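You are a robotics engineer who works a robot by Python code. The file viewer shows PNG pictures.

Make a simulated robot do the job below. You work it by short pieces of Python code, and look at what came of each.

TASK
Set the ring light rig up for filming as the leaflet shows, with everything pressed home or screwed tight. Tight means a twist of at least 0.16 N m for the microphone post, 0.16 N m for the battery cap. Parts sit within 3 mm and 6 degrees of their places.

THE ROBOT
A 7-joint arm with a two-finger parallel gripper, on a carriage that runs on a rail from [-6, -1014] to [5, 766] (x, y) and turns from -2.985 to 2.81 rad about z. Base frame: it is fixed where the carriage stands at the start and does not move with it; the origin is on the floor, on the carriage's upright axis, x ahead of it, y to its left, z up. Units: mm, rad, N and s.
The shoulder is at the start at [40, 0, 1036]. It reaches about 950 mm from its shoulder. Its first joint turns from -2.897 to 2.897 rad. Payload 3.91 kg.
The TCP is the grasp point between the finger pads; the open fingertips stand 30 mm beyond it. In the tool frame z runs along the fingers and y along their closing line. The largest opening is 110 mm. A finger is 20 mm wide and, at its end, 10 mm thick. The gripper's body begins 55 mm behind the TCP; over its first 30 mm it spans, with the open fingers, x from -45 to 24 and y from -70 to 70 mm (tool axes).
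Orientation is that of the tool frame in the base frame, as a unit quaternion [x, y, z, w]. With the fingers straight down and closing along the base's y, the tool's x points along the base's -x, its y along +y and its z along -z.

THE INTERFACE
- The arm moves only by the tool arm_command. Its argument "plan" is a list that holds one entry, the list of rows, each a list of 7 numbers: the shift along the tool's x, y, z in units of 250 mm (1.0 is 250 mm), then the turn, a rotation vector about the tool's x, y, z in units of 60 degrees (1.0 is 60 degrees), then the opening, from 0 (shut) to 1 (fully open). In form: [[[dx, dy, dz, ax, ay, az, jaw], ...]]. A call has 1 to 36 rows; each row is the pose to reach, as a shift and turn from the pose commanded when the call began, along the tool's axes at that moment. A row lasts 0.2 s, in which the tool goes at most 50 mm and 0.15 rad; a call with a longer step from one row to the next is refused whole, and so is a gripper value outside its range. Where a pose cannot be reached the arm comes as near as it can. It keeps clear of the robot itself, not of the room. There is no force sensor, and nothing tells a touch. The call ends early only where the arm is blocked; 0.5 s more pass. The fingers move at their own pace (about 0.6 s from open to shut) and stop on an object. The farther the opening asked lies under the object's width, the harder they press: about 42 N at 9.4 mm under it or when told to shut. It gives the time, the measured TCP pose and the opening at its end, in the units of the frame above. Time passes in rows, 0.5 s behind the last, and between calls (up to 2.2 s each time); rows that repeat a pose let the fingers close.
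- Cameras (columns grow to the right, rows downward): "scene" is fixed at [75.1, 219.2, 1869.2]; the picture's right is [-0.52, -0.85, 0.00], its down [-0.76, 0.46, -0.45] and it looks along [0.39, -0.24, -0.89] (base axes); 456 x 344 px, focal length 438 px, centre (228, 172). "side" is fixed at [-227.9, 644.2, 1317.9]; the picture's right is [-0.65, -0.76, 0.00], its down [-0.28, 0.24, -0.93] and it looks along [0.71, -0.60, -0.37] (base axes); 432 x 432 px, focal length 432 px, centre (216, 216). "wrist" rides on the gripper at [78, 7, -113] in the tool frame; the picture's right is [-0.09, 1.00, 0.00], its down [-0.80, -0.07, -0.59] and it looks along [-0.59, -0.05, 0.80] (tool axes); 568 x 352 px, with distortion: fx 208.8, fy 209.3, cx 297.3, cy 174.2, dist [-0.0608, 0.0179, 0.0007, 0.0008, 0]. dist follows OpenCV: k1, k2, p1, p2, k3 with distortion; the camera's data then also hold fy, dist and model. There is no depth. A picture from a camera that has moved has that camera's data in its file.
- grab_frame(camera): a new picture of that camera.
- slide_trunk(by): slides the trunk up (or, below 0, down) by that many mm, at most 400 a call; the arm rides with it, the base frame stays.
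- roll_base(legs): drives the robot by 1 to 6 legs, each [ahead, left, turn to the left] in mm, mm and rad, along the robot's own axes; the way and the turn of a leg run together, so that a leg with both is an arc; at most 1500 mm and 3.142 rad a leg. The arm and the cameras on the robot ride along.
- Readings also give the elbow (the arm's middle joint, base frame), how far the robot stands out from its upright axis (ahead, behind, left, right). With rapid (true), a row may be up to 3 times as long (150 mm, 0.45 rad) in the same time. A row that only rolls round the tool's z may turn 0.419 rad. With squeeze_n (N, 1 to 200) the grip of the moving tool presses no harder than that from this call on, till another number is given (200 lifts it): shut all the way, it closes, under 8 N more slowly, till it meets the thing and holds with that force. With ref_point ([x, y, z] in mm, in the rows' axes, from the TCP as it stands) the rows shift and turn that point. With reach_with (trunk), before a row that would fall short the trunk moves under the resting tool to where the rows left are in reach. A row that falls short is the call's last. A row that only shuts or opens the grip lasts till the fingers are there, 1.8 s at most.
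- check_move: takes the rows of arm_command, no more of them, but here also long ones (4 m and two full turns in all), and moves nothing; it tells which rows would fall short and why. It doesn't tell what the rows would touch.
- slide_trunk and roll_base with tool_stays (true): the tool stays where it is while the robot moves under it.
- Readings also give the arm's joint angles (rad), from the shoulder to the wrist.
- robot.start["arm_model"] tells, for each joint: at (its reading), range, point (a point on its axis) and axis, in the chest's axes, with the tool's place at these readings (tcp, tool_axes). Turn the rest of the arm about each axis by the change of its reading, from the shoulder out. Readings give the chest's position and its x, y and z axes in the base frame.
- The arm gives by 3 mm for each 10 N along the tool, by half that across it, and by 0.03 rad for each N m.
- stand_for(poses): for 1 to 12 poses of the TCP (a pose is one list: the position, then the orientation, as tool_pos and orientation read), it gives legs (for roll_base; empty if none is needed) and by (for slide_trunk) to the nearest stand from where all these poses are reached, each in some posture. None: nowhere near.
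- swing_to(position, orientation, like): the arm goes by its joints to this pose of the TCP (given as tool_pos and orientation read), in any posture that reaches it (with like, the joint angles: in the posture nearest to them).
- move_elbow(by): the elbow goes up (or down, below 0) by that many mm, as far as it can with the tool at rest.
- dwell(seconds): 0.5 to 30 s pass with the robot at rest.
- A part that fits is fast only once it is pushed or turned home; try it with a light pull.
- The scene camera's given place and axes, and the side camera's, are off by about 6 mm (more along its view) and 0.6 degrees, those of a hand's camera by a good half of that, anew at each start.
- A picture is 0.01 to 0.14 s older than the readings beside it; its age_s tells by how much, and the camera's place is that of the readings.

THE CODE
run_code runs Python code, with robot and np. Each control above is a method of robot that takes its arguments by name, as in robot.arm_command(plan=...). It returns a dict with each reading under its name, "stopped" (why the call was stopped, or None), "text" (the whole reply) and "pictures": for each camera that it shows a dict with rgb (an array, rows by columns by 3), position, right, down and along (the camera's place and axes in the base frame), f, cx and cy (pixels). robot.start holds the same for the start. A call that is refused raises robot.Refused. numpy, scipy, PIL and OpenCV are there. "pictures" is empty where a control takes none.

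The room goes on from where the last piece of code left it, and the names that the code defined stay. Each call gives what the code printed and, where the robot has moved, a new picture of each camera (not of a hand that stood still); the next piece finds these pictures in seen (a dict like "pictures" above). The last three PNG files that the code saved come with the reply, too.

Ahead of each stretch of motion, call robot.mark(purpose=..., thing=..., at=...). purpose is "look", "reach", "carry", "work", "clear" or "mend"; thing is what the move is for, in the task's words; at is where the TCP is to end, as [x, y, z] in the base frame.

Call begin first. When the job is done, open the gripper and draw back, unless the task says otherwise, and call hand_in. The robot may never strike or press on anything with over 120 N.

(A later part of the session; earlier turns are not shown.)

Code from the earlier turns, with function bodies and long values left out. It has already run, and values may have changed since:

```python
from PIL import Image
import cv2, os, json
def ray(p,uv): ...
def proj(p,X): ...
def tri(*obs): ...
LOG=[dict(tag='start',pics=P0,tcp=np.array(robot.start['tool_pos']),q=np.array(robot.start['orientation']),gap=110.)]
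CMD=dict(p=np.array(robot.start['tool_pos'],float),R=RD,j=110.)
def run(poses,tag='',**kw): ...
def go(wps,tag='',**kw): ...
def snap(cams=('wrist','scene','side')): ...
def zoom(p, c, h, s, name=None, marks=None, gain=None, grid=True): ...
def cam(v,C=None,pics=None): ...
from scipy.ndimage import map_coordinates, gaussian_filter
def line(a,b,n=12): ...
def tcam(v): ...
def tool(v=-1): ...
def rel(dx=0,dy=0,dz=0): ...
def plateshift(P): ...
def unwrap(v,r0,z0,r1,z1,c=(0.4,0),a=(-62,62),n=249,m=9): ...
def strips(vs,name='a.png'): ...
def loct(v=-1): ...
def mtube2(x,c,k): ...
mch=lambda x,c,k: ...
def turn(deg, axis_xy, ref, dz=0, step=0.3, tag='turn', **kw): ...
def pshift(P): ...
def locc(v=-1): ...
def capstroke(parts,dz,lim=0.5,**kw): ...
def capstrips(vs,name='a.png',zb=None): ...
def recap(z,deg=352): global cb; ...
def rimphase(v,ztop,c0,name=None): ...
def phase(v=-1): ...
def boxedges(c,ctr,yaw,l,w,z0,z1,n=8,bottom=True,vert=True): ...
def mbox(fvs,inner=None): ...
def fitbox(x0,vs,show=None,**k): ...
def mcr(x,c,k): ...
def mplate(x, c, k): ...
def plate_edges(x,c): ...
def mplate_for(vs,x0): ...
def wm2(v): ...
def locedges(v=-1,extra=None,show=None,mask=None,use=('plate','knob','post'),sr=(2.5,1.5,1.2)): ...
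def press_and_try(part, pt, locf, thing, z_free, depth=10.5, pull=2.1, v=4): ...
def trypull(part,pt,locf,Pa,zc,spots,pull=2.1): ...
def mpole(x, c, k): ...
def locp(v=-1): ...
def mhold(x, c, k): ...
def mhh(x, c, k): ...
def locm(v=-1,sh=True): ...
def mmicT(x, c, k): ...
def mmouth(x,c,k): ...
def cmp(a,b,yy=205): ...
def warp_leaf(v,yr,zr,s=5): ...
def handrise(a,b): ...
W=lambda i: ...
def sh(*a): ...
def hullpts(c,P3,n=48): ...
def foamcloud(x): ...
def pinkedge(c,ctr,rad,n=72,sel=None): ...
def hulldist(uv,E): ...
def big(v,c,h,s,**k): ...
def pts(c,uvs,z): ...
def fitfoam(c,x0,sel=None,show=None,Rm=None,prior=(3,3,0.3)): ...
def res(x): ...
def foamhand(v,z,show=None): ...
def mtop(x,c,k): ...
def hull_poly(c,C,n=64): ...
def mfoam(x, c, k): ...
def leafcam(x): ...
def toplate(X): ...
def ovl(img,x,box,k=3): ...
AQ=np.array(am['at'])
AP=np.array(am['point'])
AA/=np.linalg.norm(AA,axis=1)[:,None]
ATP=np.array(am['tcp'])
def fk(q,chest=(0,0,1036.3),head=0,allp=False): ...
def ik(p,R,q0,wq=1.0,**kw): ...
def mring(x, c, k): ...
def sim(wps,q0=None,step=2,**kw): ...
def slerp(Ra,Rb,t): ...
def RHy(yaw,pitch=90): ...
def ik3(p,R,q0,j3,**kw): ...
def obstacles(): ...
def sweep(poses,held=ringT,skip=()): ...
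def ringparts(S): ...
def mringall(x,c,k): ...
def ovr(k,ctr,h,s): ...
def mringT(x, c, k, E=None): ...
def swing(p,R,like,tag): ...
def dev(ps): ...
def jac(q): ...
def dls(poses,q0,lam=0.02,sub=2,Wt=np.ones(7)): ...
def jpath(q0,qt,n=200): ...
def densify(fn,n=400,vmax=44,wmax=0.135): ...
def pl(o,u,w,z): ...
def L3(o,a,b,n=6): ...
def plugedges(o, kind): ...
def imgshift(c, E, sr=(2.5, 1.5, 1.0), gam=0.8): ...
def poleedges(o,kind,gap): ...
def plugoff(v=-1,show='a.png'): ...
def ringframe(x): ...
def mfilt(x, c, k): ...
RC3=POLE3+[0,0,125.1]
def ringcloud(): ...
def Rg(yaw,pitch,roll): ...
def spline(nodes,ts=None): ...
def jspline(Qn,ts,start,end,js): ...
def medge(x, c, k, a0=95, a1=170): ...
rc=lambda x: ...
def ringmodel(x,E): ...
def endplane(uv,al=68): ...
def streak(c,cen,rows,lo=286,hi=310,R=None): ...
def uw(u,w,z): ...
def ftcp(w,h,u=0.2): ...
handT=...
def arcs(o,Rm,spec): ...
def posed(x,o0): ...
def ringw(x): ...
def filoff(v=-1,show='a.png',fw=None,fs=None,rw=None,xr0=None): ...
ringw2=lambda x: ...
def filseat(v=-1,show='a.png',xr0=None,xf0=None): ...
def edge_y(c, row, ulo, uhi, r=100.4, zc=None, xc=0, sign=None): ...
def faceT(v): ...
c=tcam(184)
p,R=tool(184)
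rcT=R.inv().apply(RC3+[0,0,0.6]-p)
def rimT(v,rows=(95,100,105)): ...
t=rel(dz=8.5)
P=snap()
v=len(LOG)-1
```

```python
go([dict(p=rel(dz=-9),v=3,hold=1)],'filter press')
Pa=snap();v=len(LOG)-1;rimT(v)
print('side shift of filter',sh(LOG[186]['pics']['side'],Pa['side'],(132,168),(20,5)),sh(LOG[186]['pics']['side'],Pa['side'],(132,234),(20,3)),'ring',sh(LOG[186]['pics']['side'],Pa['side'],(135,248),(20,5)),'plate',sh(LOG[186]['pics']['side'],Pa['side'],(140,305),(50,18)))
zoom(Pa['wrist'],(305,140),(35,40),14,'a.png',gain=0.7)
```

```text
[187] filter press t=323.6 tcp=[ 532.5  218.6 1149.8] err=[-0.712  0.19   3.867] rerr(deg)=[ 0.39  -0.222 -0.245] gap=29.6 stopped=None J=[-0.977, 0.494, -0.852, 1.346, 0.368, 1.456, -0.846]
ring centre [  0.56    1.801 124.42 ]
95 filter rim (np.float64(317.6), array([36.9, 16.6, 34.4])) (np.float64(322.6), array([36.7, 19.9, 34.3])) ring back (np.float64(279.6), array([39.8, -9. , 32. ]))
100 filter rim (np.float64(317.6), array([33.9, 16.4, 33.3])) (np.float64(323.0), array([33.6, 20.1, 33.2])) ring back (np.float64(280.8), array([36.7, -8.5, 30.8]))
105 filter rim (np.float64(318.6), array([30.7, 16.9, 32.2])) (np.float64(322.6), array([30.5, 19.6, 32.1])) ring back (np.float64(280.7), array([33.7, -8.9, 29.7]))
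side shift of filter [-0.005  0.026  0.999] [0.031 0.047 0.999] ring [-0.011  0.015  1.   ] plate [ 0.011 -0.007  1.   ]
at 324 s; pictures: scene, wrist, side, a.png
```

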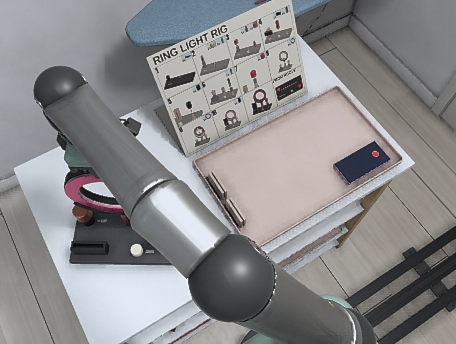

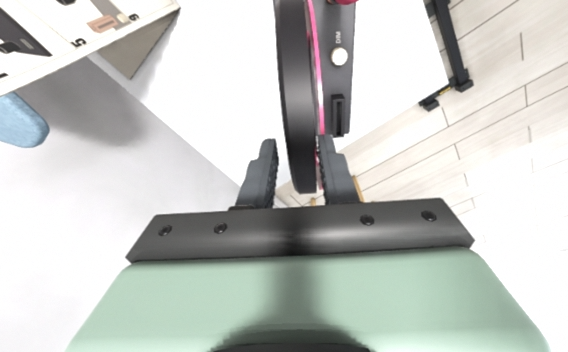

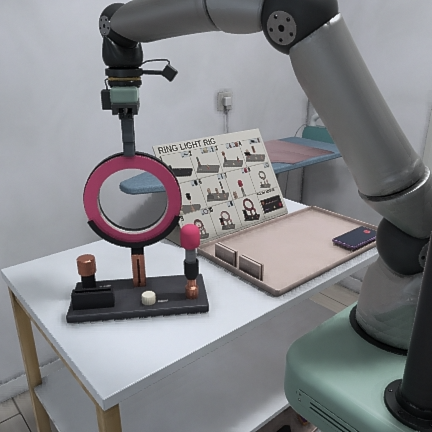

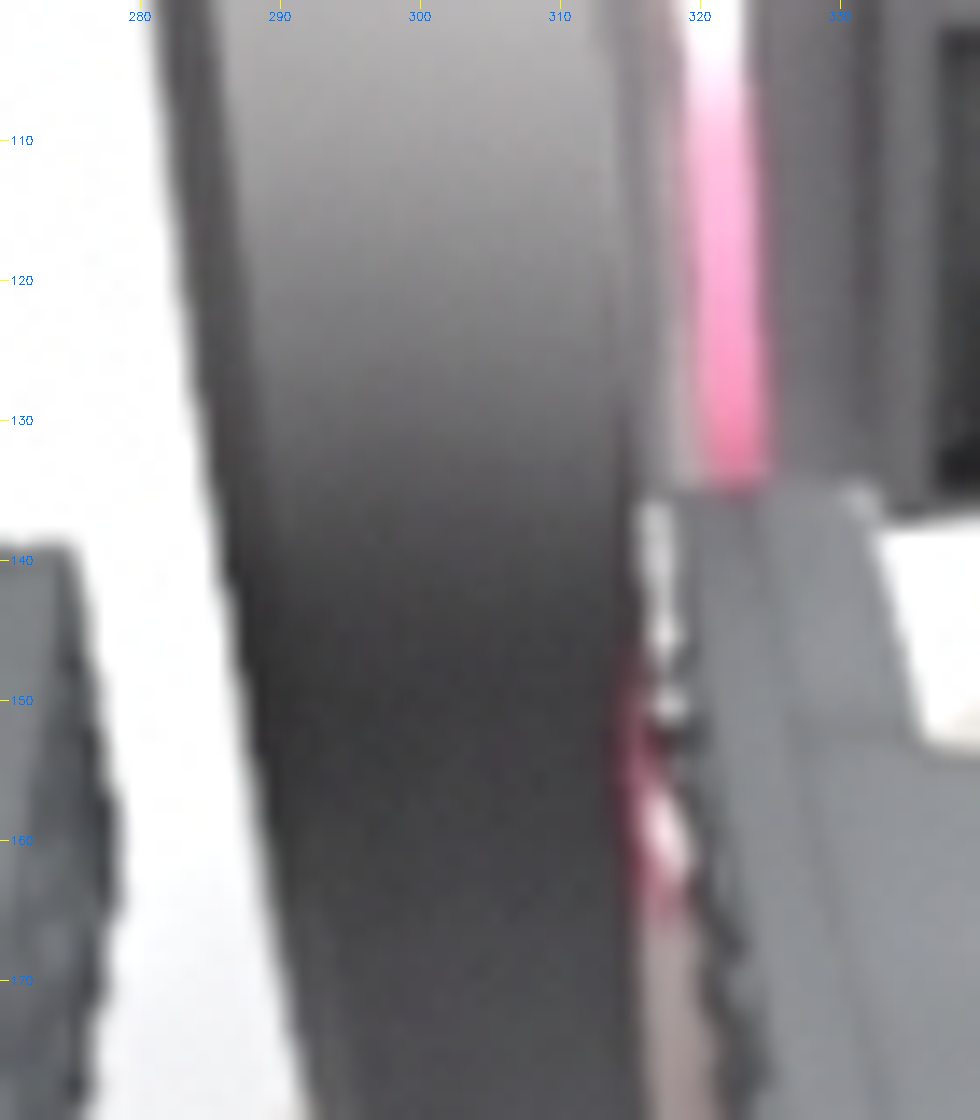

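```python
import inspect
P={c:robot.grab_frame(camera=c)['pictures'][c] for c in ['scene','side','wrist']}
a=zoom(P['scene'],(228,172),(228,172),3,grid=False)
Image.fromarray(a).save('a.png')
Image.fromarray(zoom(P['side'],(216,216),216,3,grid=False)).save('b.png')
Image.fromarray(zoom(P['wrist'],(284,176),(284,176),2,grid=False)).save('c.png')
ph=np.array([362,-390,819.])
for i in range(len(LOG)):
    try:
        c=cam(i)
    except Exception as e:
        continue
    uv=proj(c,ph);d=ph-np.array(c['position'])
    if 20<uv[0]<548 and 15<uv[1]<337 and d@np.array(c['along'])>0.5*np.linalg.norm(d): print(i,uv.round(),round(np.linalg.norm(d)),np.round(c['position']))
```

```text
0 [303. 160.] 420 [ 137. -382. 1174.]
15 [179. 136.] 246 [ 280. -260. 1012.]
16 [146. 173.] 201 [ 278. -262.  949.]
17 [146. 173.] 201 [ 278. -262.  949.]
44 [476. 103.] 320 [ 560. -478. 1054.]
70 [154. 333.] 635 [379. 227. 966.]
105 [308.  39.] 206 [ 351. -398. 1025.]
106 [307.  47.] 133 [ 351. -394.  951.]
107 [310.  45.] 134 [ 352. -396.  952.]
165 [197. 272.] 420 [566. -70. 999.]
166 [182. 305.] 400 [568. -72. 948.]
167 [184. 305.] 399 [564. -71. 947.]
168 [256. 190.] 650 [ 526.   13. 1302.]
169 [212. 290.] 825 [ 462.  354. 1160.]
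170 [218. 290.] 818 [ 463.  356. 1138.]
171 [222. 291.] 814 [ 462.  357. 1127.]
172 [227. 291.] 809 [ 461.  356. 1117.]
173 [227. 290.] 808 [ 461.  355. 1116.]
175 [37. 49.] 507 [ 369.  -12. 1156.]
at 324 s; pictures: a.png, b.png, c.png
```

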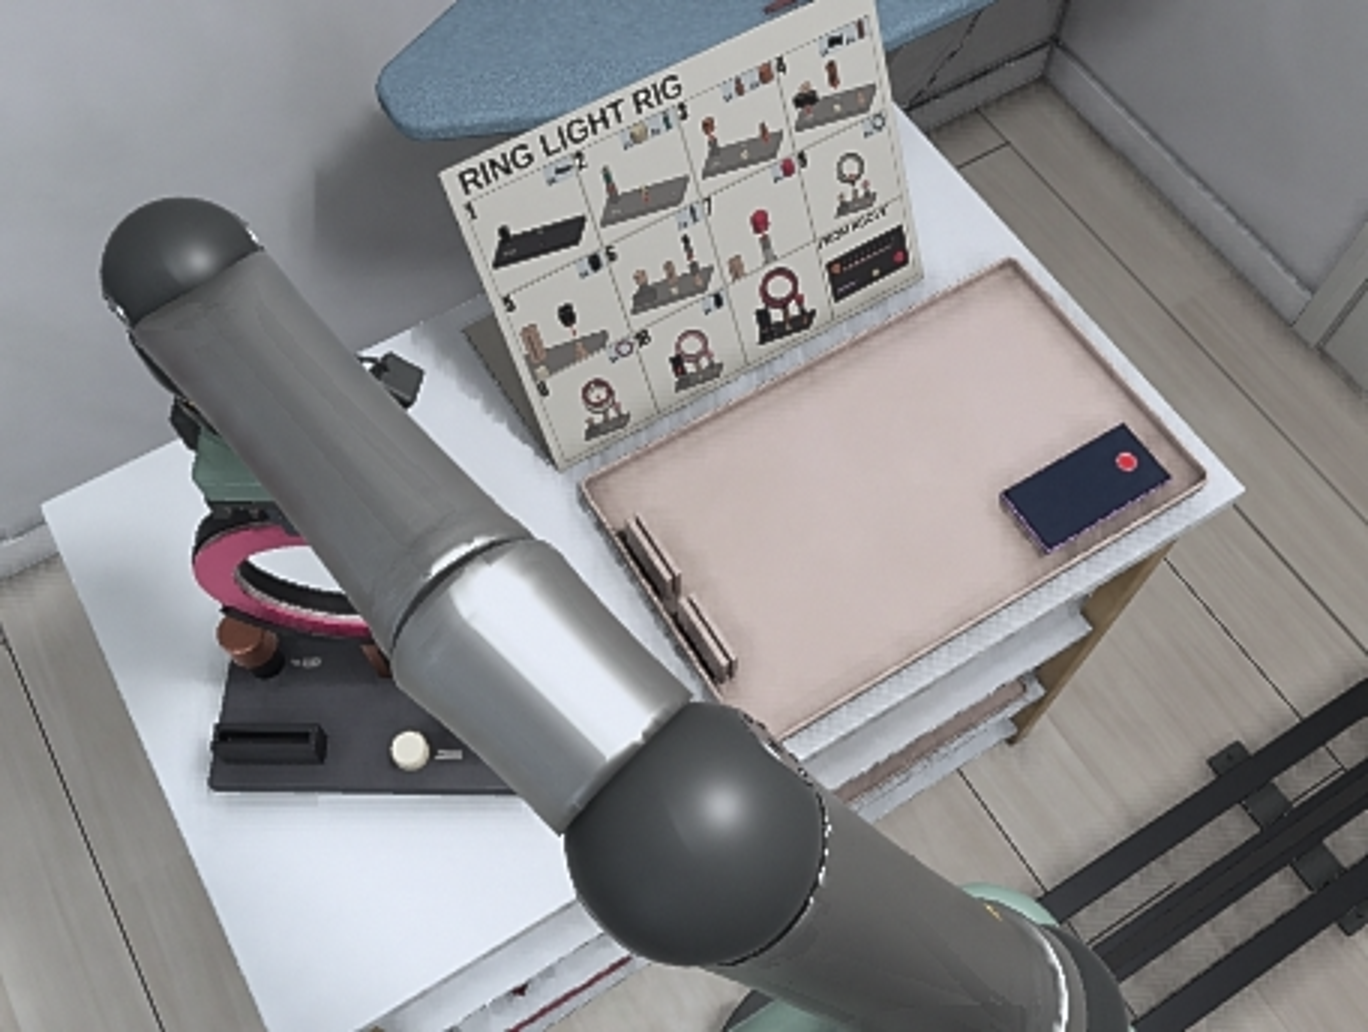

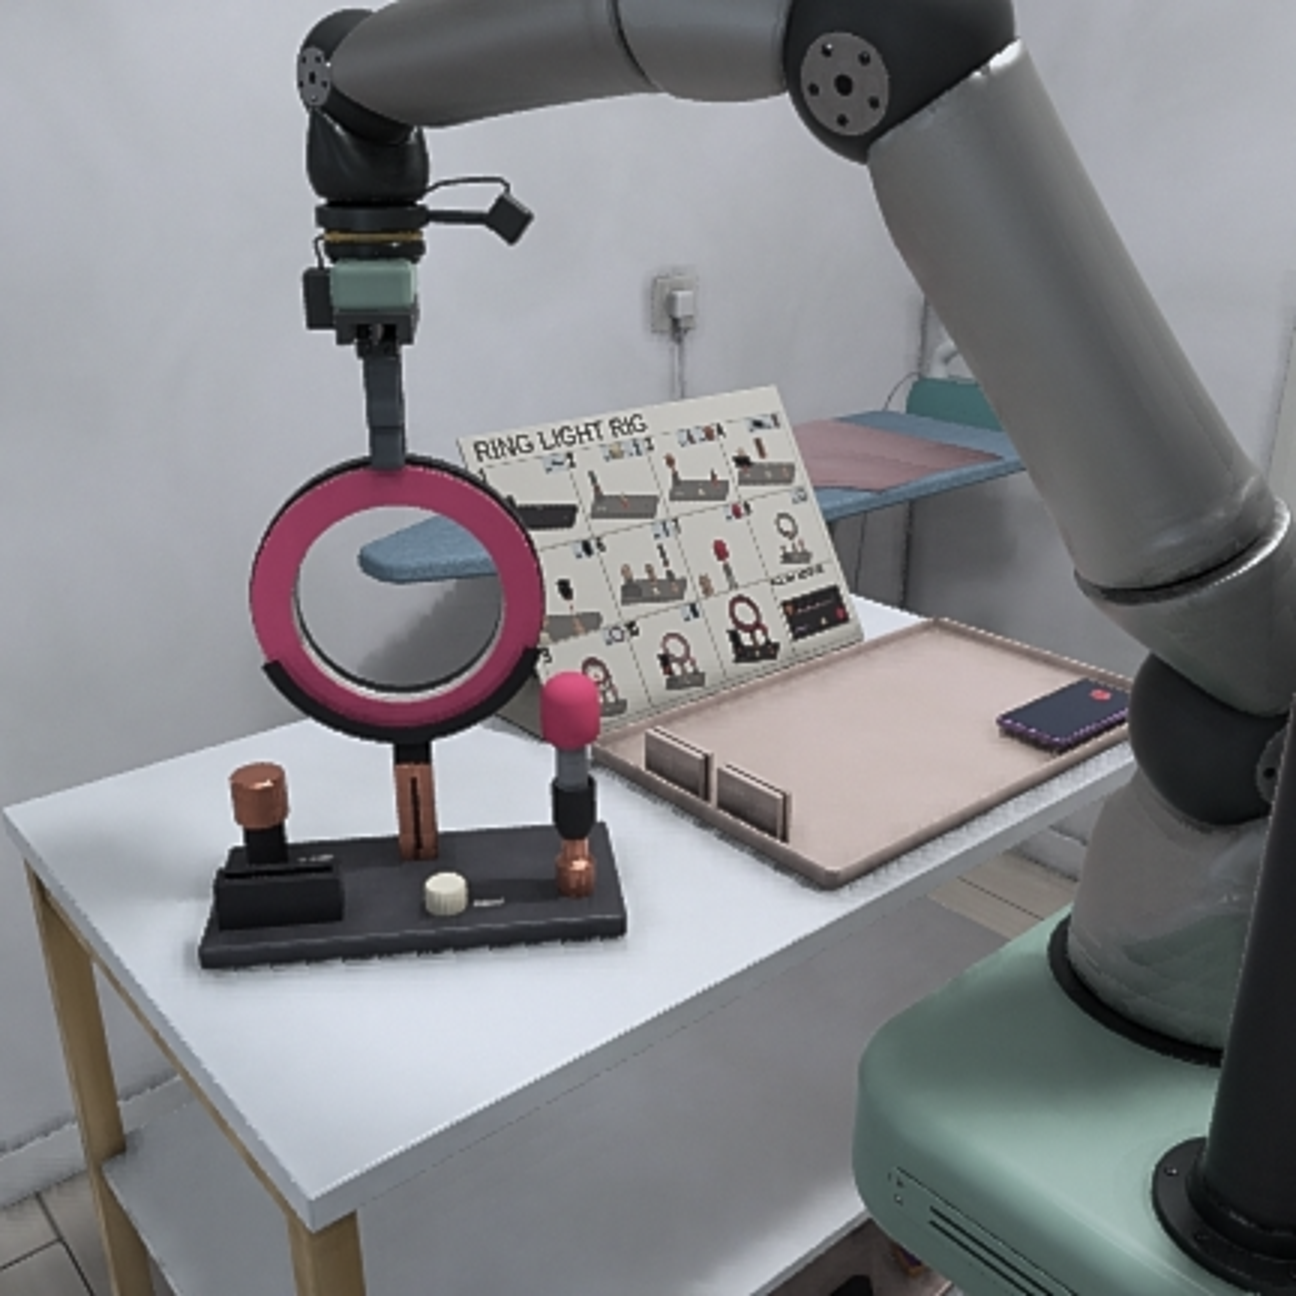

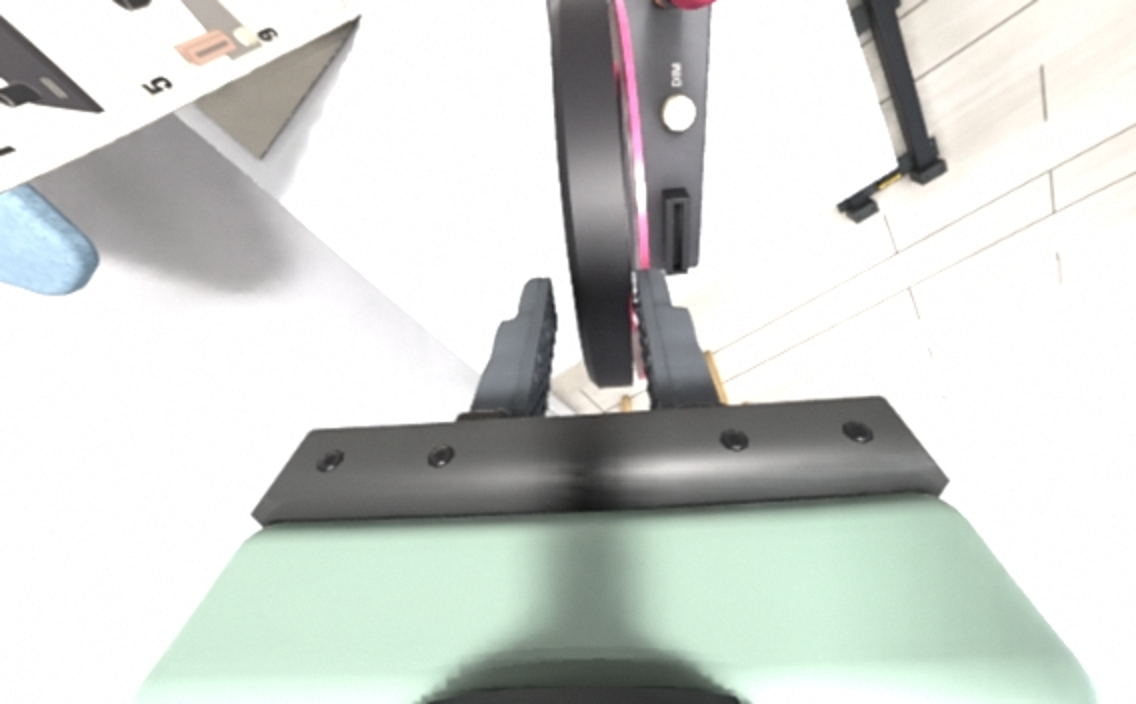

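```python
ims=[]
for v,h in [(0,70),(15,110),(16,130),(105,110),(106,150),(44,80)]:
    c=cam(v);uv=proj(c,ph)
    ims.append(cv2.resize(zoom(c,uv,h,4,gain=0.8),(600,600)))
Image.fromarray(np.vstack([np.hstack(ims[:3]),np.hstack(ims[3:])])).save('a.png')
cS=cam('S',pics=P);cD=cam('D',pics=P)
Image.fromarray(np.hstack([zoom(cS,proj(cS,ph),40,10,gain=0.8),zoom(cD,proj(cD,ph),40,10,gain=0.8)])).save('b.png')
```

```text
at 324 s; pictures: a.png, b.png
```

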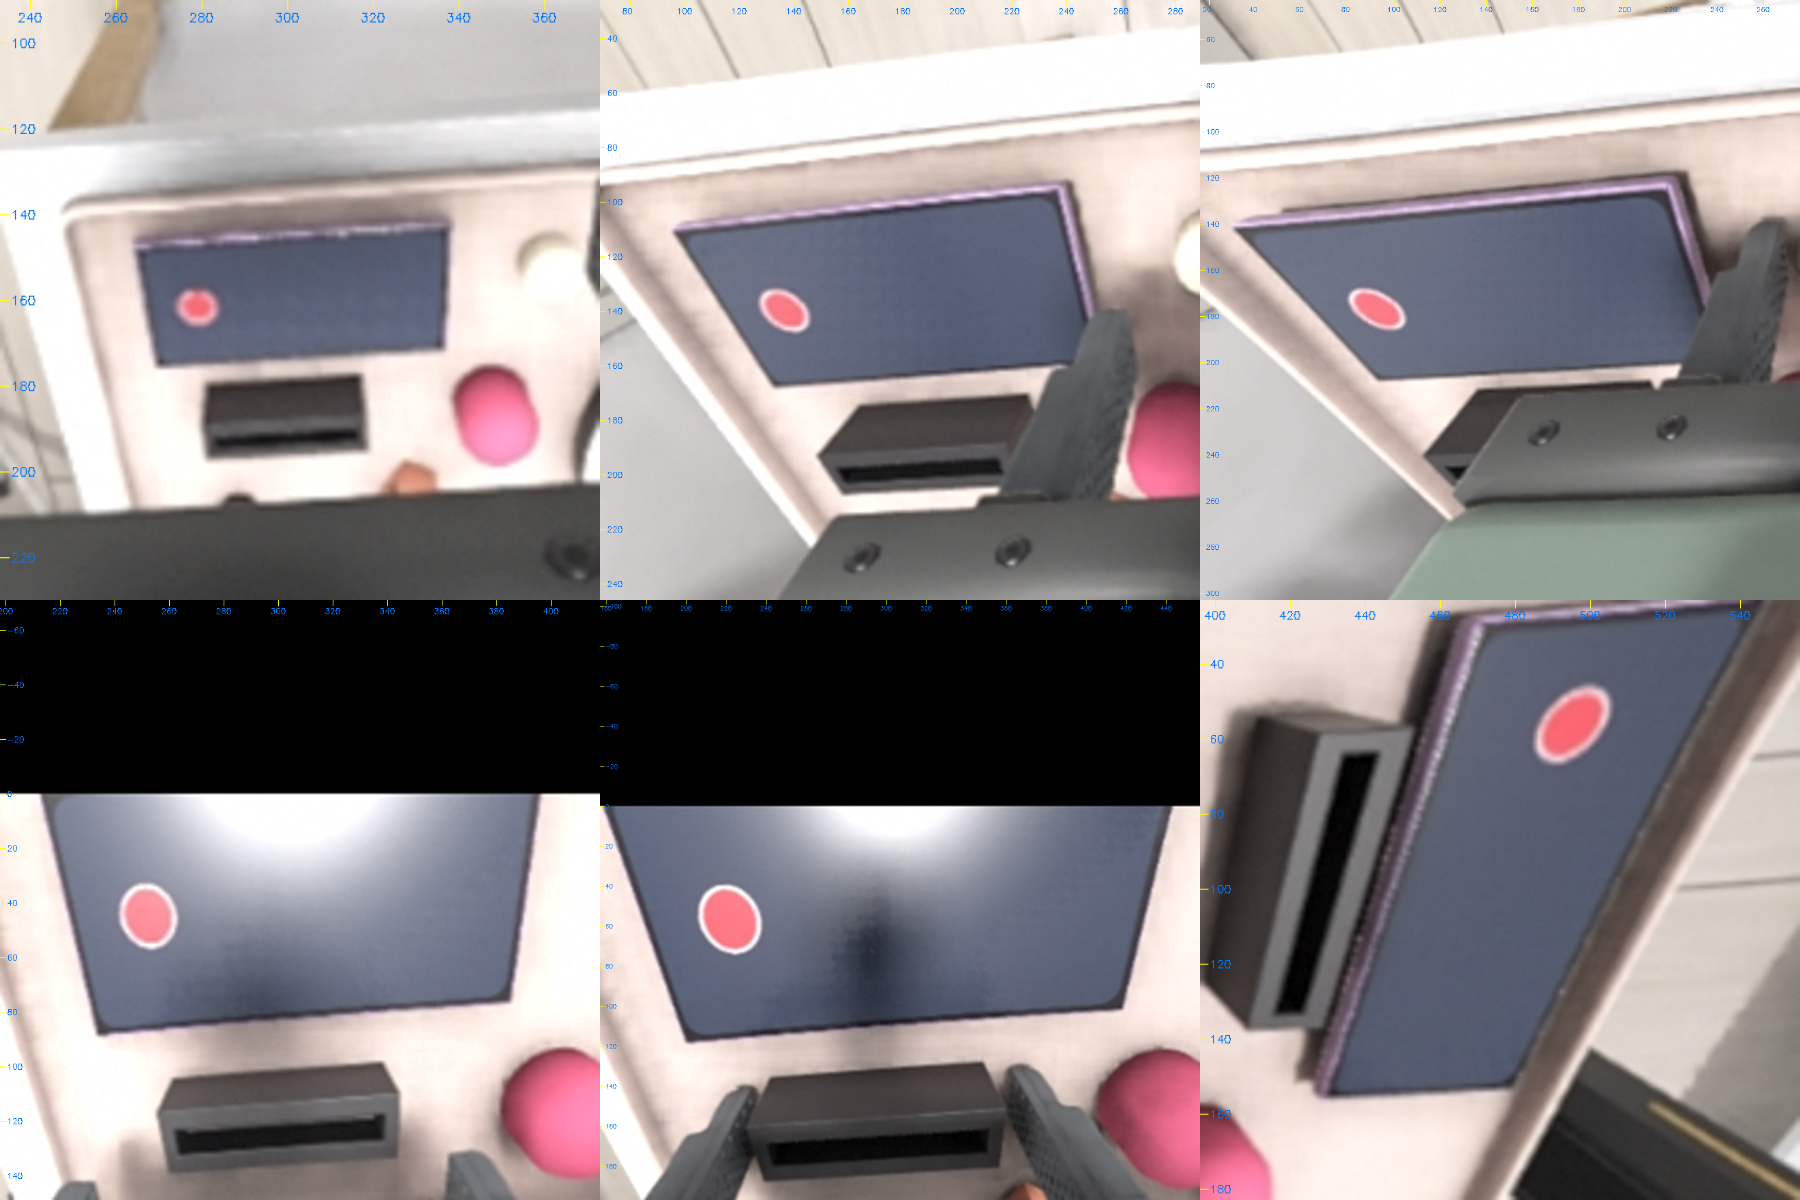

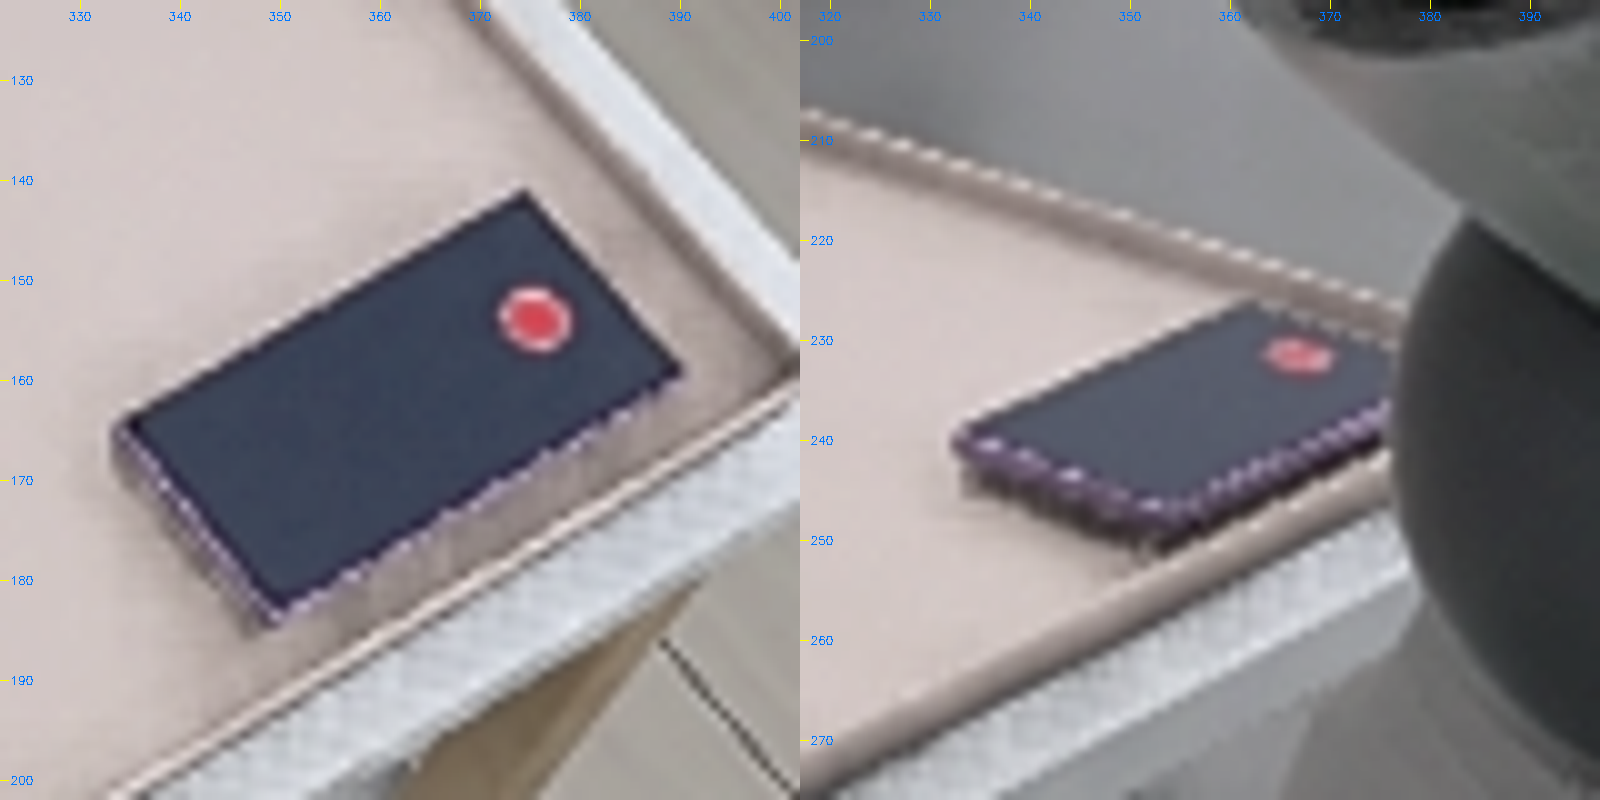

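```python
def px(k,xy,v,h):
    c=cam(v);uv=proj(c,ph);x0,y0=int(round(uv[0]-h)),int(round(uv[1]-h))
    return (c,np.array([x0+(xy[0]-600*(k%3))*2*h/600,y0+(xy[1]-600*(k//3))*2*h/600]))
A=tri(px(0,(157,367),0,70),px(1,(776,386),15,110),px(2,(1380,380),16,130),px(3,(97,1036),105,110),px(4,(688,1042),106,150),(cS,(374.6,140.8)))
B=tri(px(0,(445,349),0,70),px(3,(511,1001),105,110),px(4,(1123,1008),106,150),px(5,(1330,1095),44,80),(cS,(334.2,164.2)))
C_=tri(px(0,(447,227),0,70),px(1,(1058,194),15,110),px(2,(1666,190),16,130),px(5,(1517,1086),44,80),(cS,(350,183)))
D_=tri(px(0,(137,250),0,70),px(1,(675,232),15,110),px(2,(1235,228),16,130),(cS,(390.3,159)))
for q in (A,B,C_,D_): print(q)
def mtop(x,c,k):
    cs,_=boxedges(c,x[:2],x[2],x[3],x[4],x[5],x[5]);o=[]
    for i in range(4):
        a,b=cs[i],cs[(i+1)%4];a,b=a+(b-a)*.1,a+(b-a)*.9
        o.append(line(a+[0,0,x[5]],b+[0,0,x[5]],12))
    return o
ctr=(A[0]+B[0]+C_[0]+D_[0])/4;print(ctr,np.linalg.norm(A[0]-B[0]),np.linalg.norm(C_[0]-D_[0]),np.linalg.norm(A[0]-D_[0]),np.linalg.norm(B[0]-C_[0]),B[0]-A[0],C_[0]-D_[0])
Image.fromarray(np.hstack([zoom(cam(16),(215,135),40,10,gain=0.8),zoom(cam(44),(440,140),40,10,gain=0.8)])).save('a.png')
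Image.fromarray(np.hstack([zoom(cam(16),(60,140),40,10,gain=0.8),zoom(cam(44),(465,45),40,10,gain=0.8)])).save('b.png')
```

```text
(array([ 396.688, -463.712,  817.091]), [0.24, 0.31, 0.25, 0.16, 0.63, 0.31])
(array([ 396.11 , -321.351,  819.536]), [0.21, 0.56, 1.02, 1.29, 0.17])
(array([ 329.071, -321.004,  819.263]), [0.44, 1.55, 2.46, 1.42, 0.28])
(array([ 328.086, -461.114,  819.501]), [0.44, 0.08, 1.78, 0.2])
[ 362.489 -391.795  818.848] 142.38345857998834 140.11357066800906 68.69346822216454 67.04034186520325 [ -0.579 142.361   2.444] [  0.985 140.11   -0.238]
at 324 s; pictures: a.png, b.png
```

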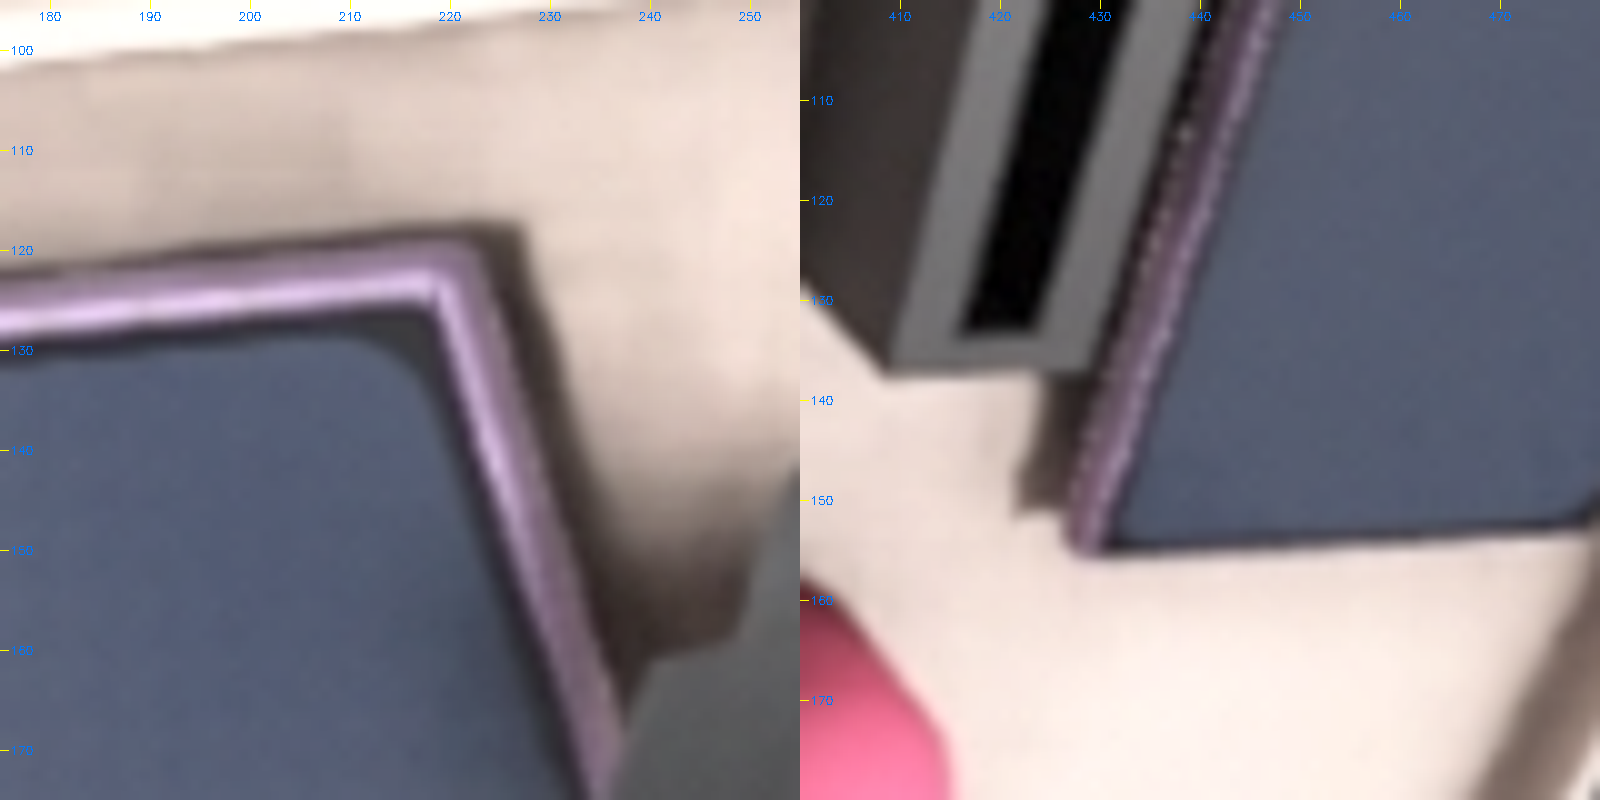

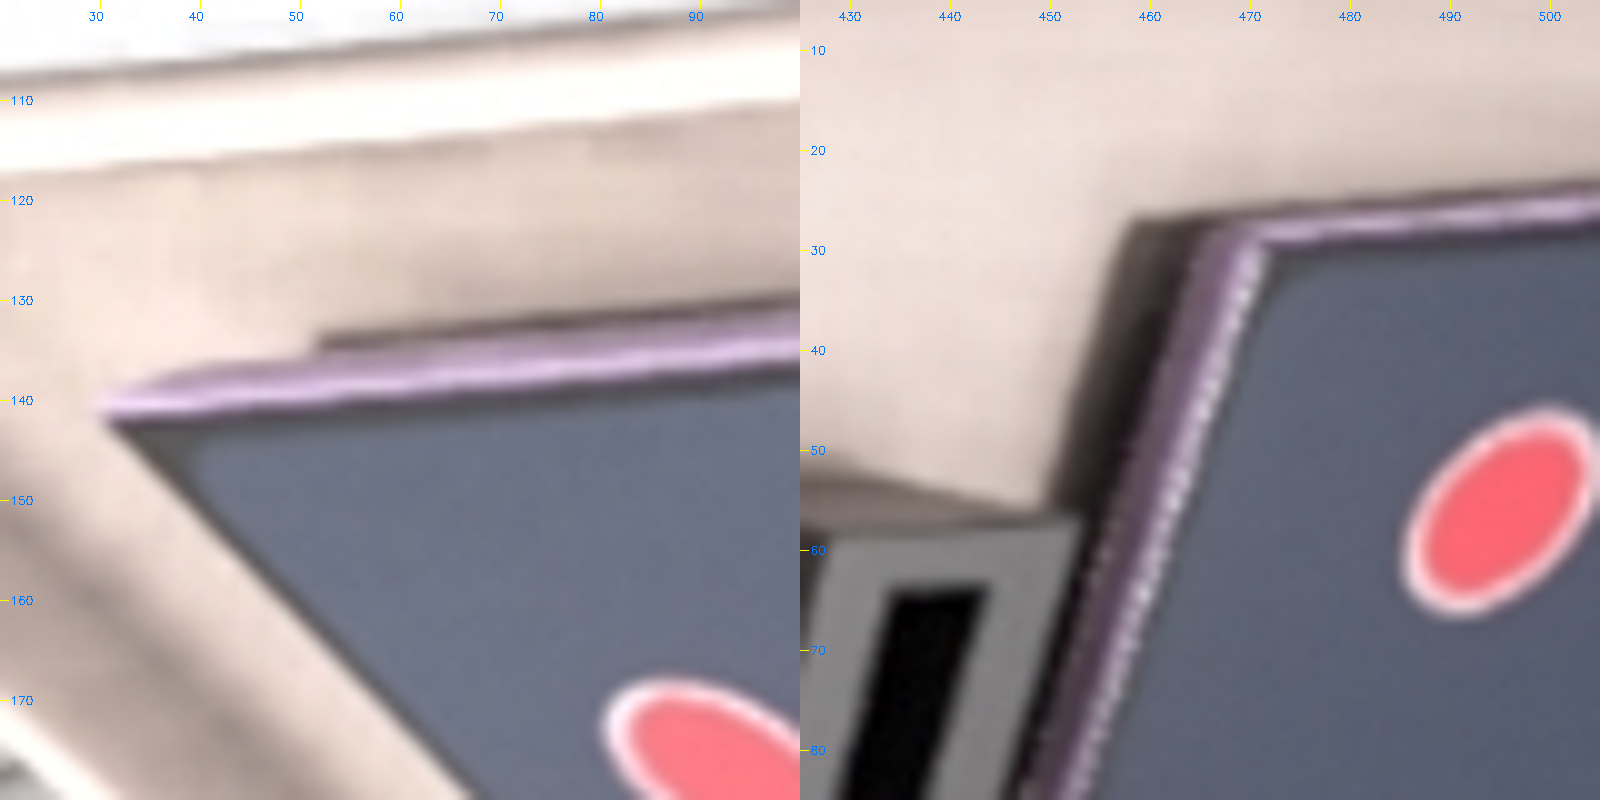

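```python
def prof(v,y,z,xs):
    c=cam(v) if not isinstance(v,dict) else v
    uv=proj(c,np.c_[xs,np.full(len(xs),y),np.full(len(xs),z)])
    return np.stack([map_coordinates(c['rgb'][...,ch].astype(float),[uv[:,1]-.5,uv[:,0]-.5],order=3,mode='nearest') for ch in range(3)],-1)
def ortho(c,z,x0=300,x1=410,y0=-490,y1=-300,s=6):
    X,Y=np.meshgrid(np.arange(x0,x1,1/s),np.arange(y1,y0,-1/s))
    uv=proj(c,np.c_[X.ravel(),Y.ravel(),np.full(X.size,z)]).astype(np.float32)-.5
    im=cv2.remap(c['rgb'],uv[:,0].reshape(X.shape),uv[:,1].reshape(X.shape),cv2.INTER_CUBIC)
    for x in range(x0,x1,10): cv2.line(im,((x-x0)*s,0),((x-x0)*s,im.shape[0]),(0,255,0),1) if False else None;cv2.line(im,((x-x0)*s,0),((x-x0)*s,14),(0,160,0),1);cv2.putText(im,str(x),((x-x0)*s-12,28),0,0.45,(0,120,255),1);cv2.line(im,((x-x0)*s,(y1+390)*s-8),((x-x0)*s,(y1+390)*s+8),(0,200,0),1)
    for y in range(y0,y1,10): cv2.line(im,(0,(y1-y)*s),(14,(y1-y)*s),(0,160,0),1);cv2.putText(im,str(y),(16,(y1-y)*s+4),0,0.45,(0,120,255),1)
    return im
Image.fromarray(np.hstack([ortho(cam(v),818.5) for v in (0,15,16)])).save('a.png')
Image.fromarray(np.hstack([ortho(c,818.5) for c in (cam(105),cam(44),cS)])).save('b.png')
```

```text
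at 324 s; pictures: a.png, b.png
```

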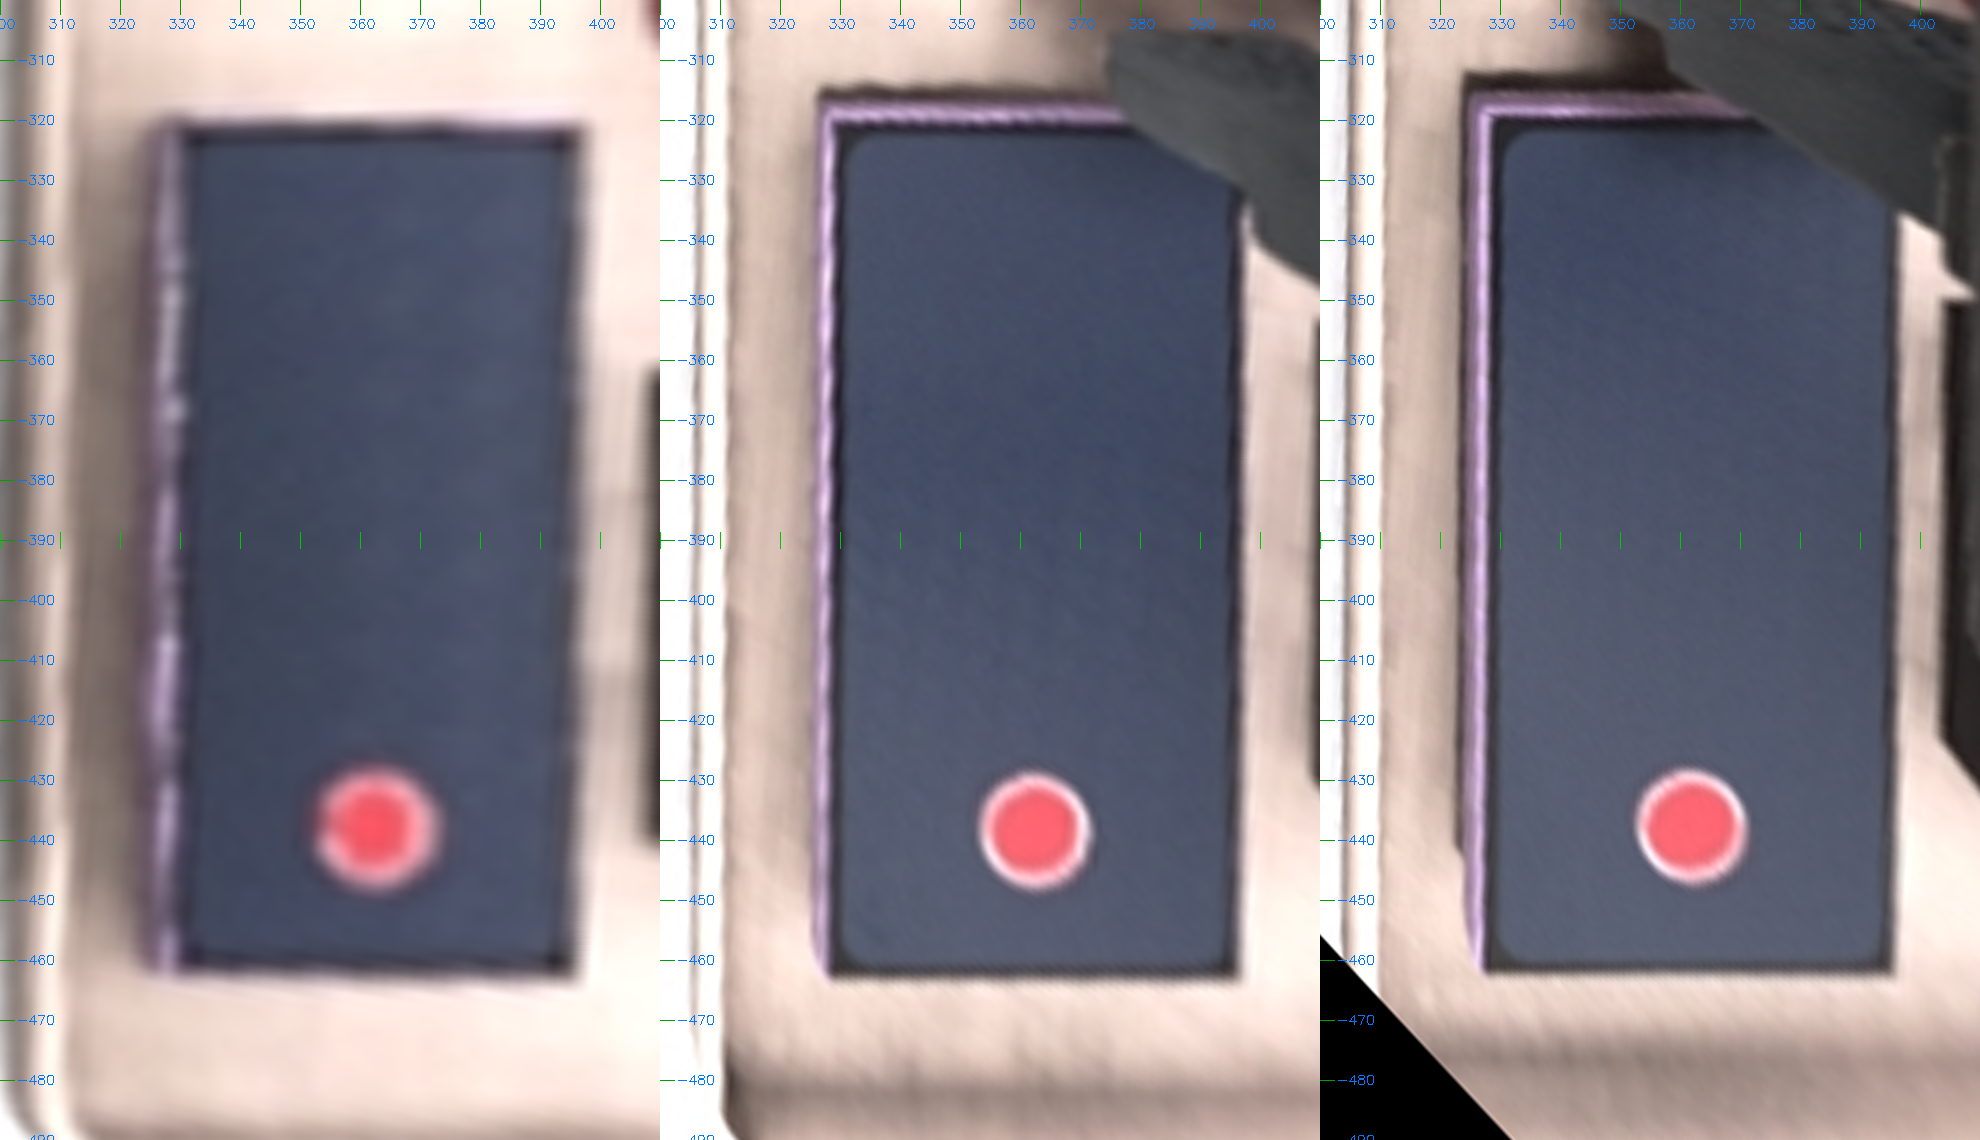

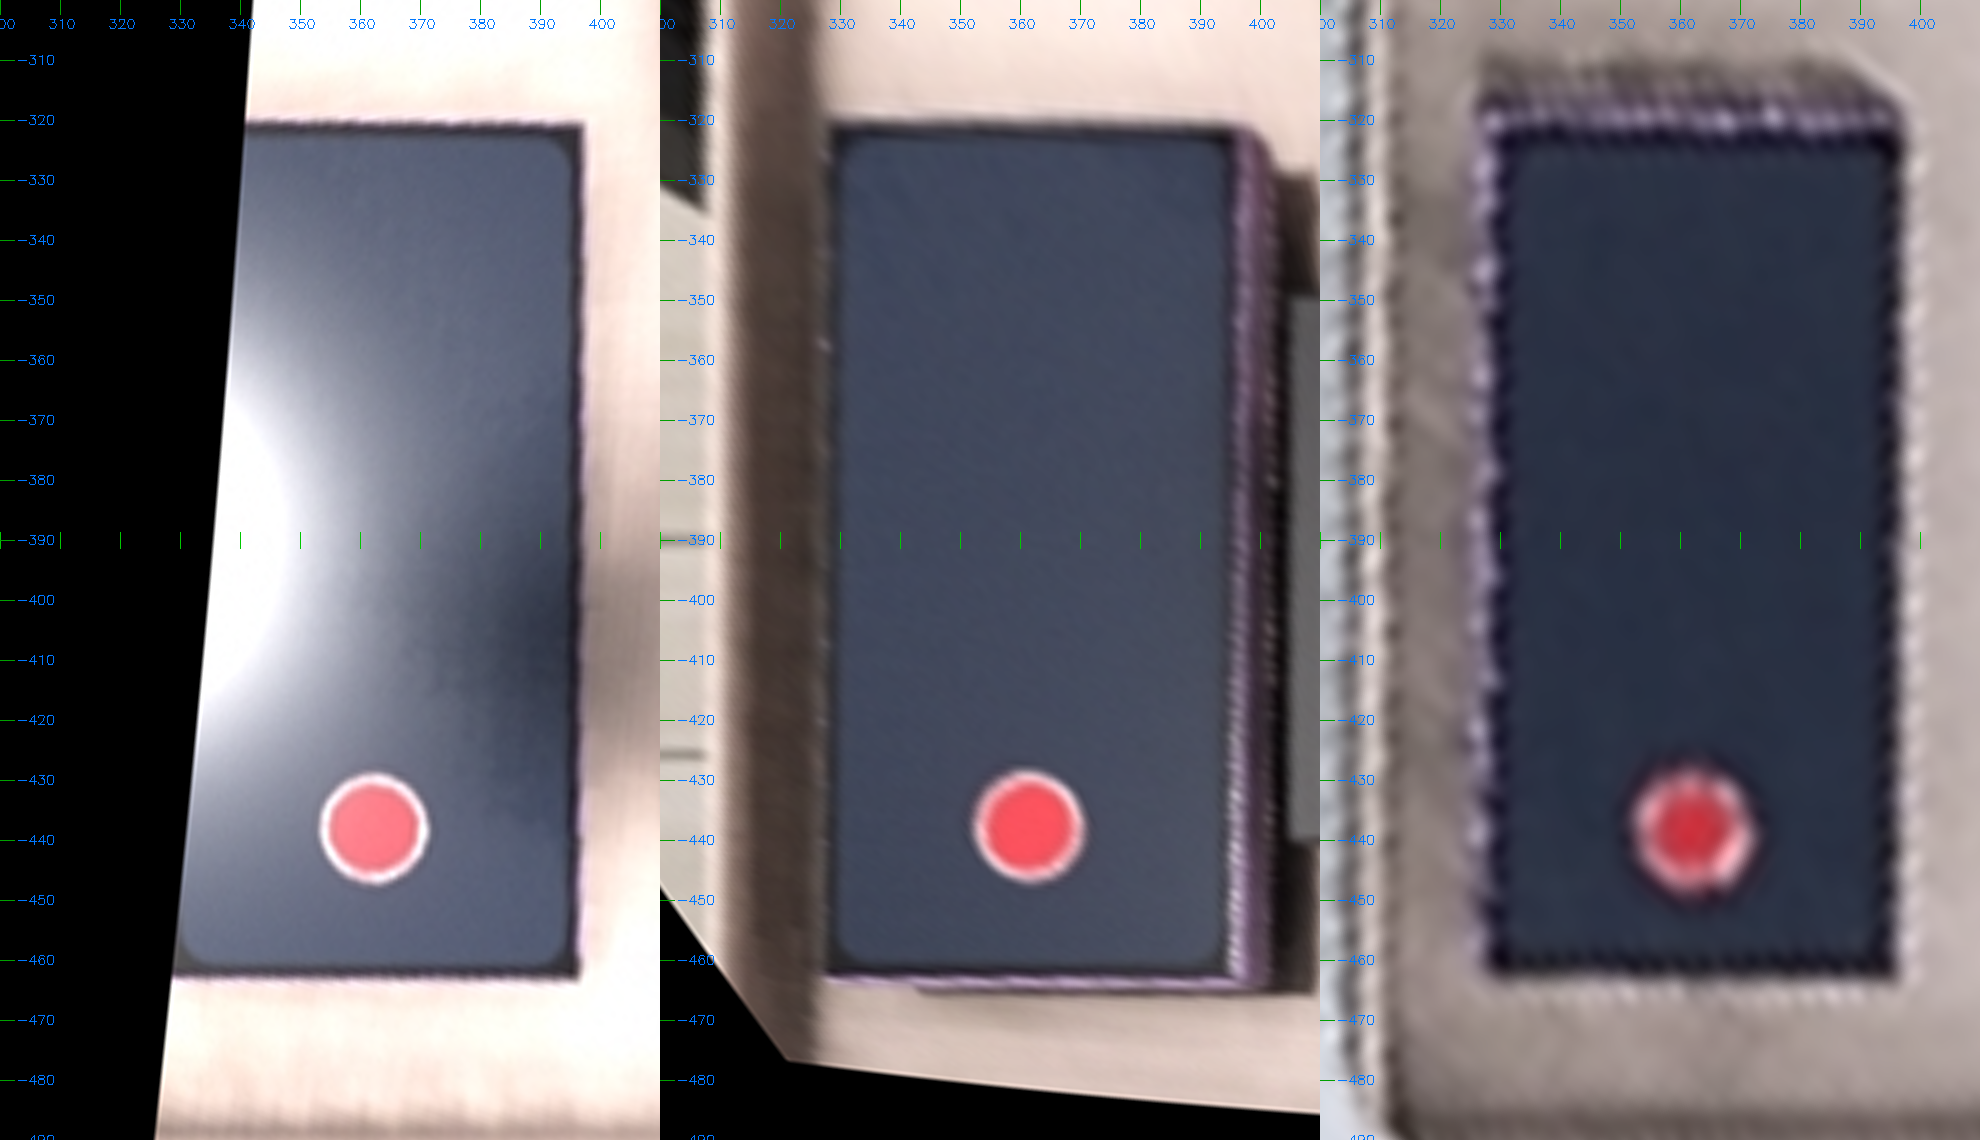

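```python
v=106;c=tcam(v);print(LOG[v]['gap'])
def ontx(c,uv,x=10):
    o,d=ray(c,uv);return o+d*(x-o[0])/d[0]
def orthoT(c,x=10,y0=-75,y1=75,z0=-60,z1=40,s=8):
    Y,Z=np.meshgrid(np.arange(y0,y1,1/s),np.arange(z1,z0,-1/s))
    uv=proj(c,np.c_[np.full(Y.size,x),Y.ravel(),Z.ravel()]).astype(np.float32)-.5
    im=cv2.remap((255*(c['rgb']/255.)**0.7).astype(np.uint8),uv[:,0].reshape(Y.shape),uv[:,1].reshape(Y.shape),cv2.INTER_CUBIC)
    for y in range(-70,y1,10): cv2.line(im,((y-y0)*s,0),((y-y0)*s,im.shape[0]),(0,160,0),1);cv2.putText(im,str(y),((y-y0)*s+2,28),0,0.45,(0,120,255),1)
    for z in range(z0,z1,10): cv2.line(im,(0,(z1-z)*s),(im.shape[1],(z1-z)*s),(0,160,0),1);cv2.putText(im,str(z),(16,(z1-z)*s-3),0,0.45,(0,120,255),1)
    return im
Image.fromarray(np.vstack([orthoT(tcam(106)),orthoT(tcam(187))])).save('a.png')
print(len(handT),handT.min(0),handT.max(0));print(AP,AA,AQ,ATP)
```

```text
95.6
112 [ -54.45  -70.   -250.  ] [105.  70.  30.]
[[  40.     0.  -160. ]
 [  40.     0.     0. ]
 [  51.9  -12.5  112.7]
 [  93.7  -76.4  370.3]
 [ 138.4 -187.   348.5]
 [ 215.2 -388.   231.8]
 [ 215.2 -388.   161.8]] [[ 0.     0.    -1.   ]
 [ 0.726  0.688  0.   ]
 [ 0.104 -0.11   0.988]
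 [ 0.922  0.384 -0.055]
 [ 0.314 -0.821 -0.477]
 [ 0.934  0.357 -0.   ]
 [-0.     0.    -1.   ]] [ 0.812  0.152 -0.368  1.927  0.062  1.074 -1.206] [ 215.2 -388.    26.8]
at 324 s; pictures: a.png
```

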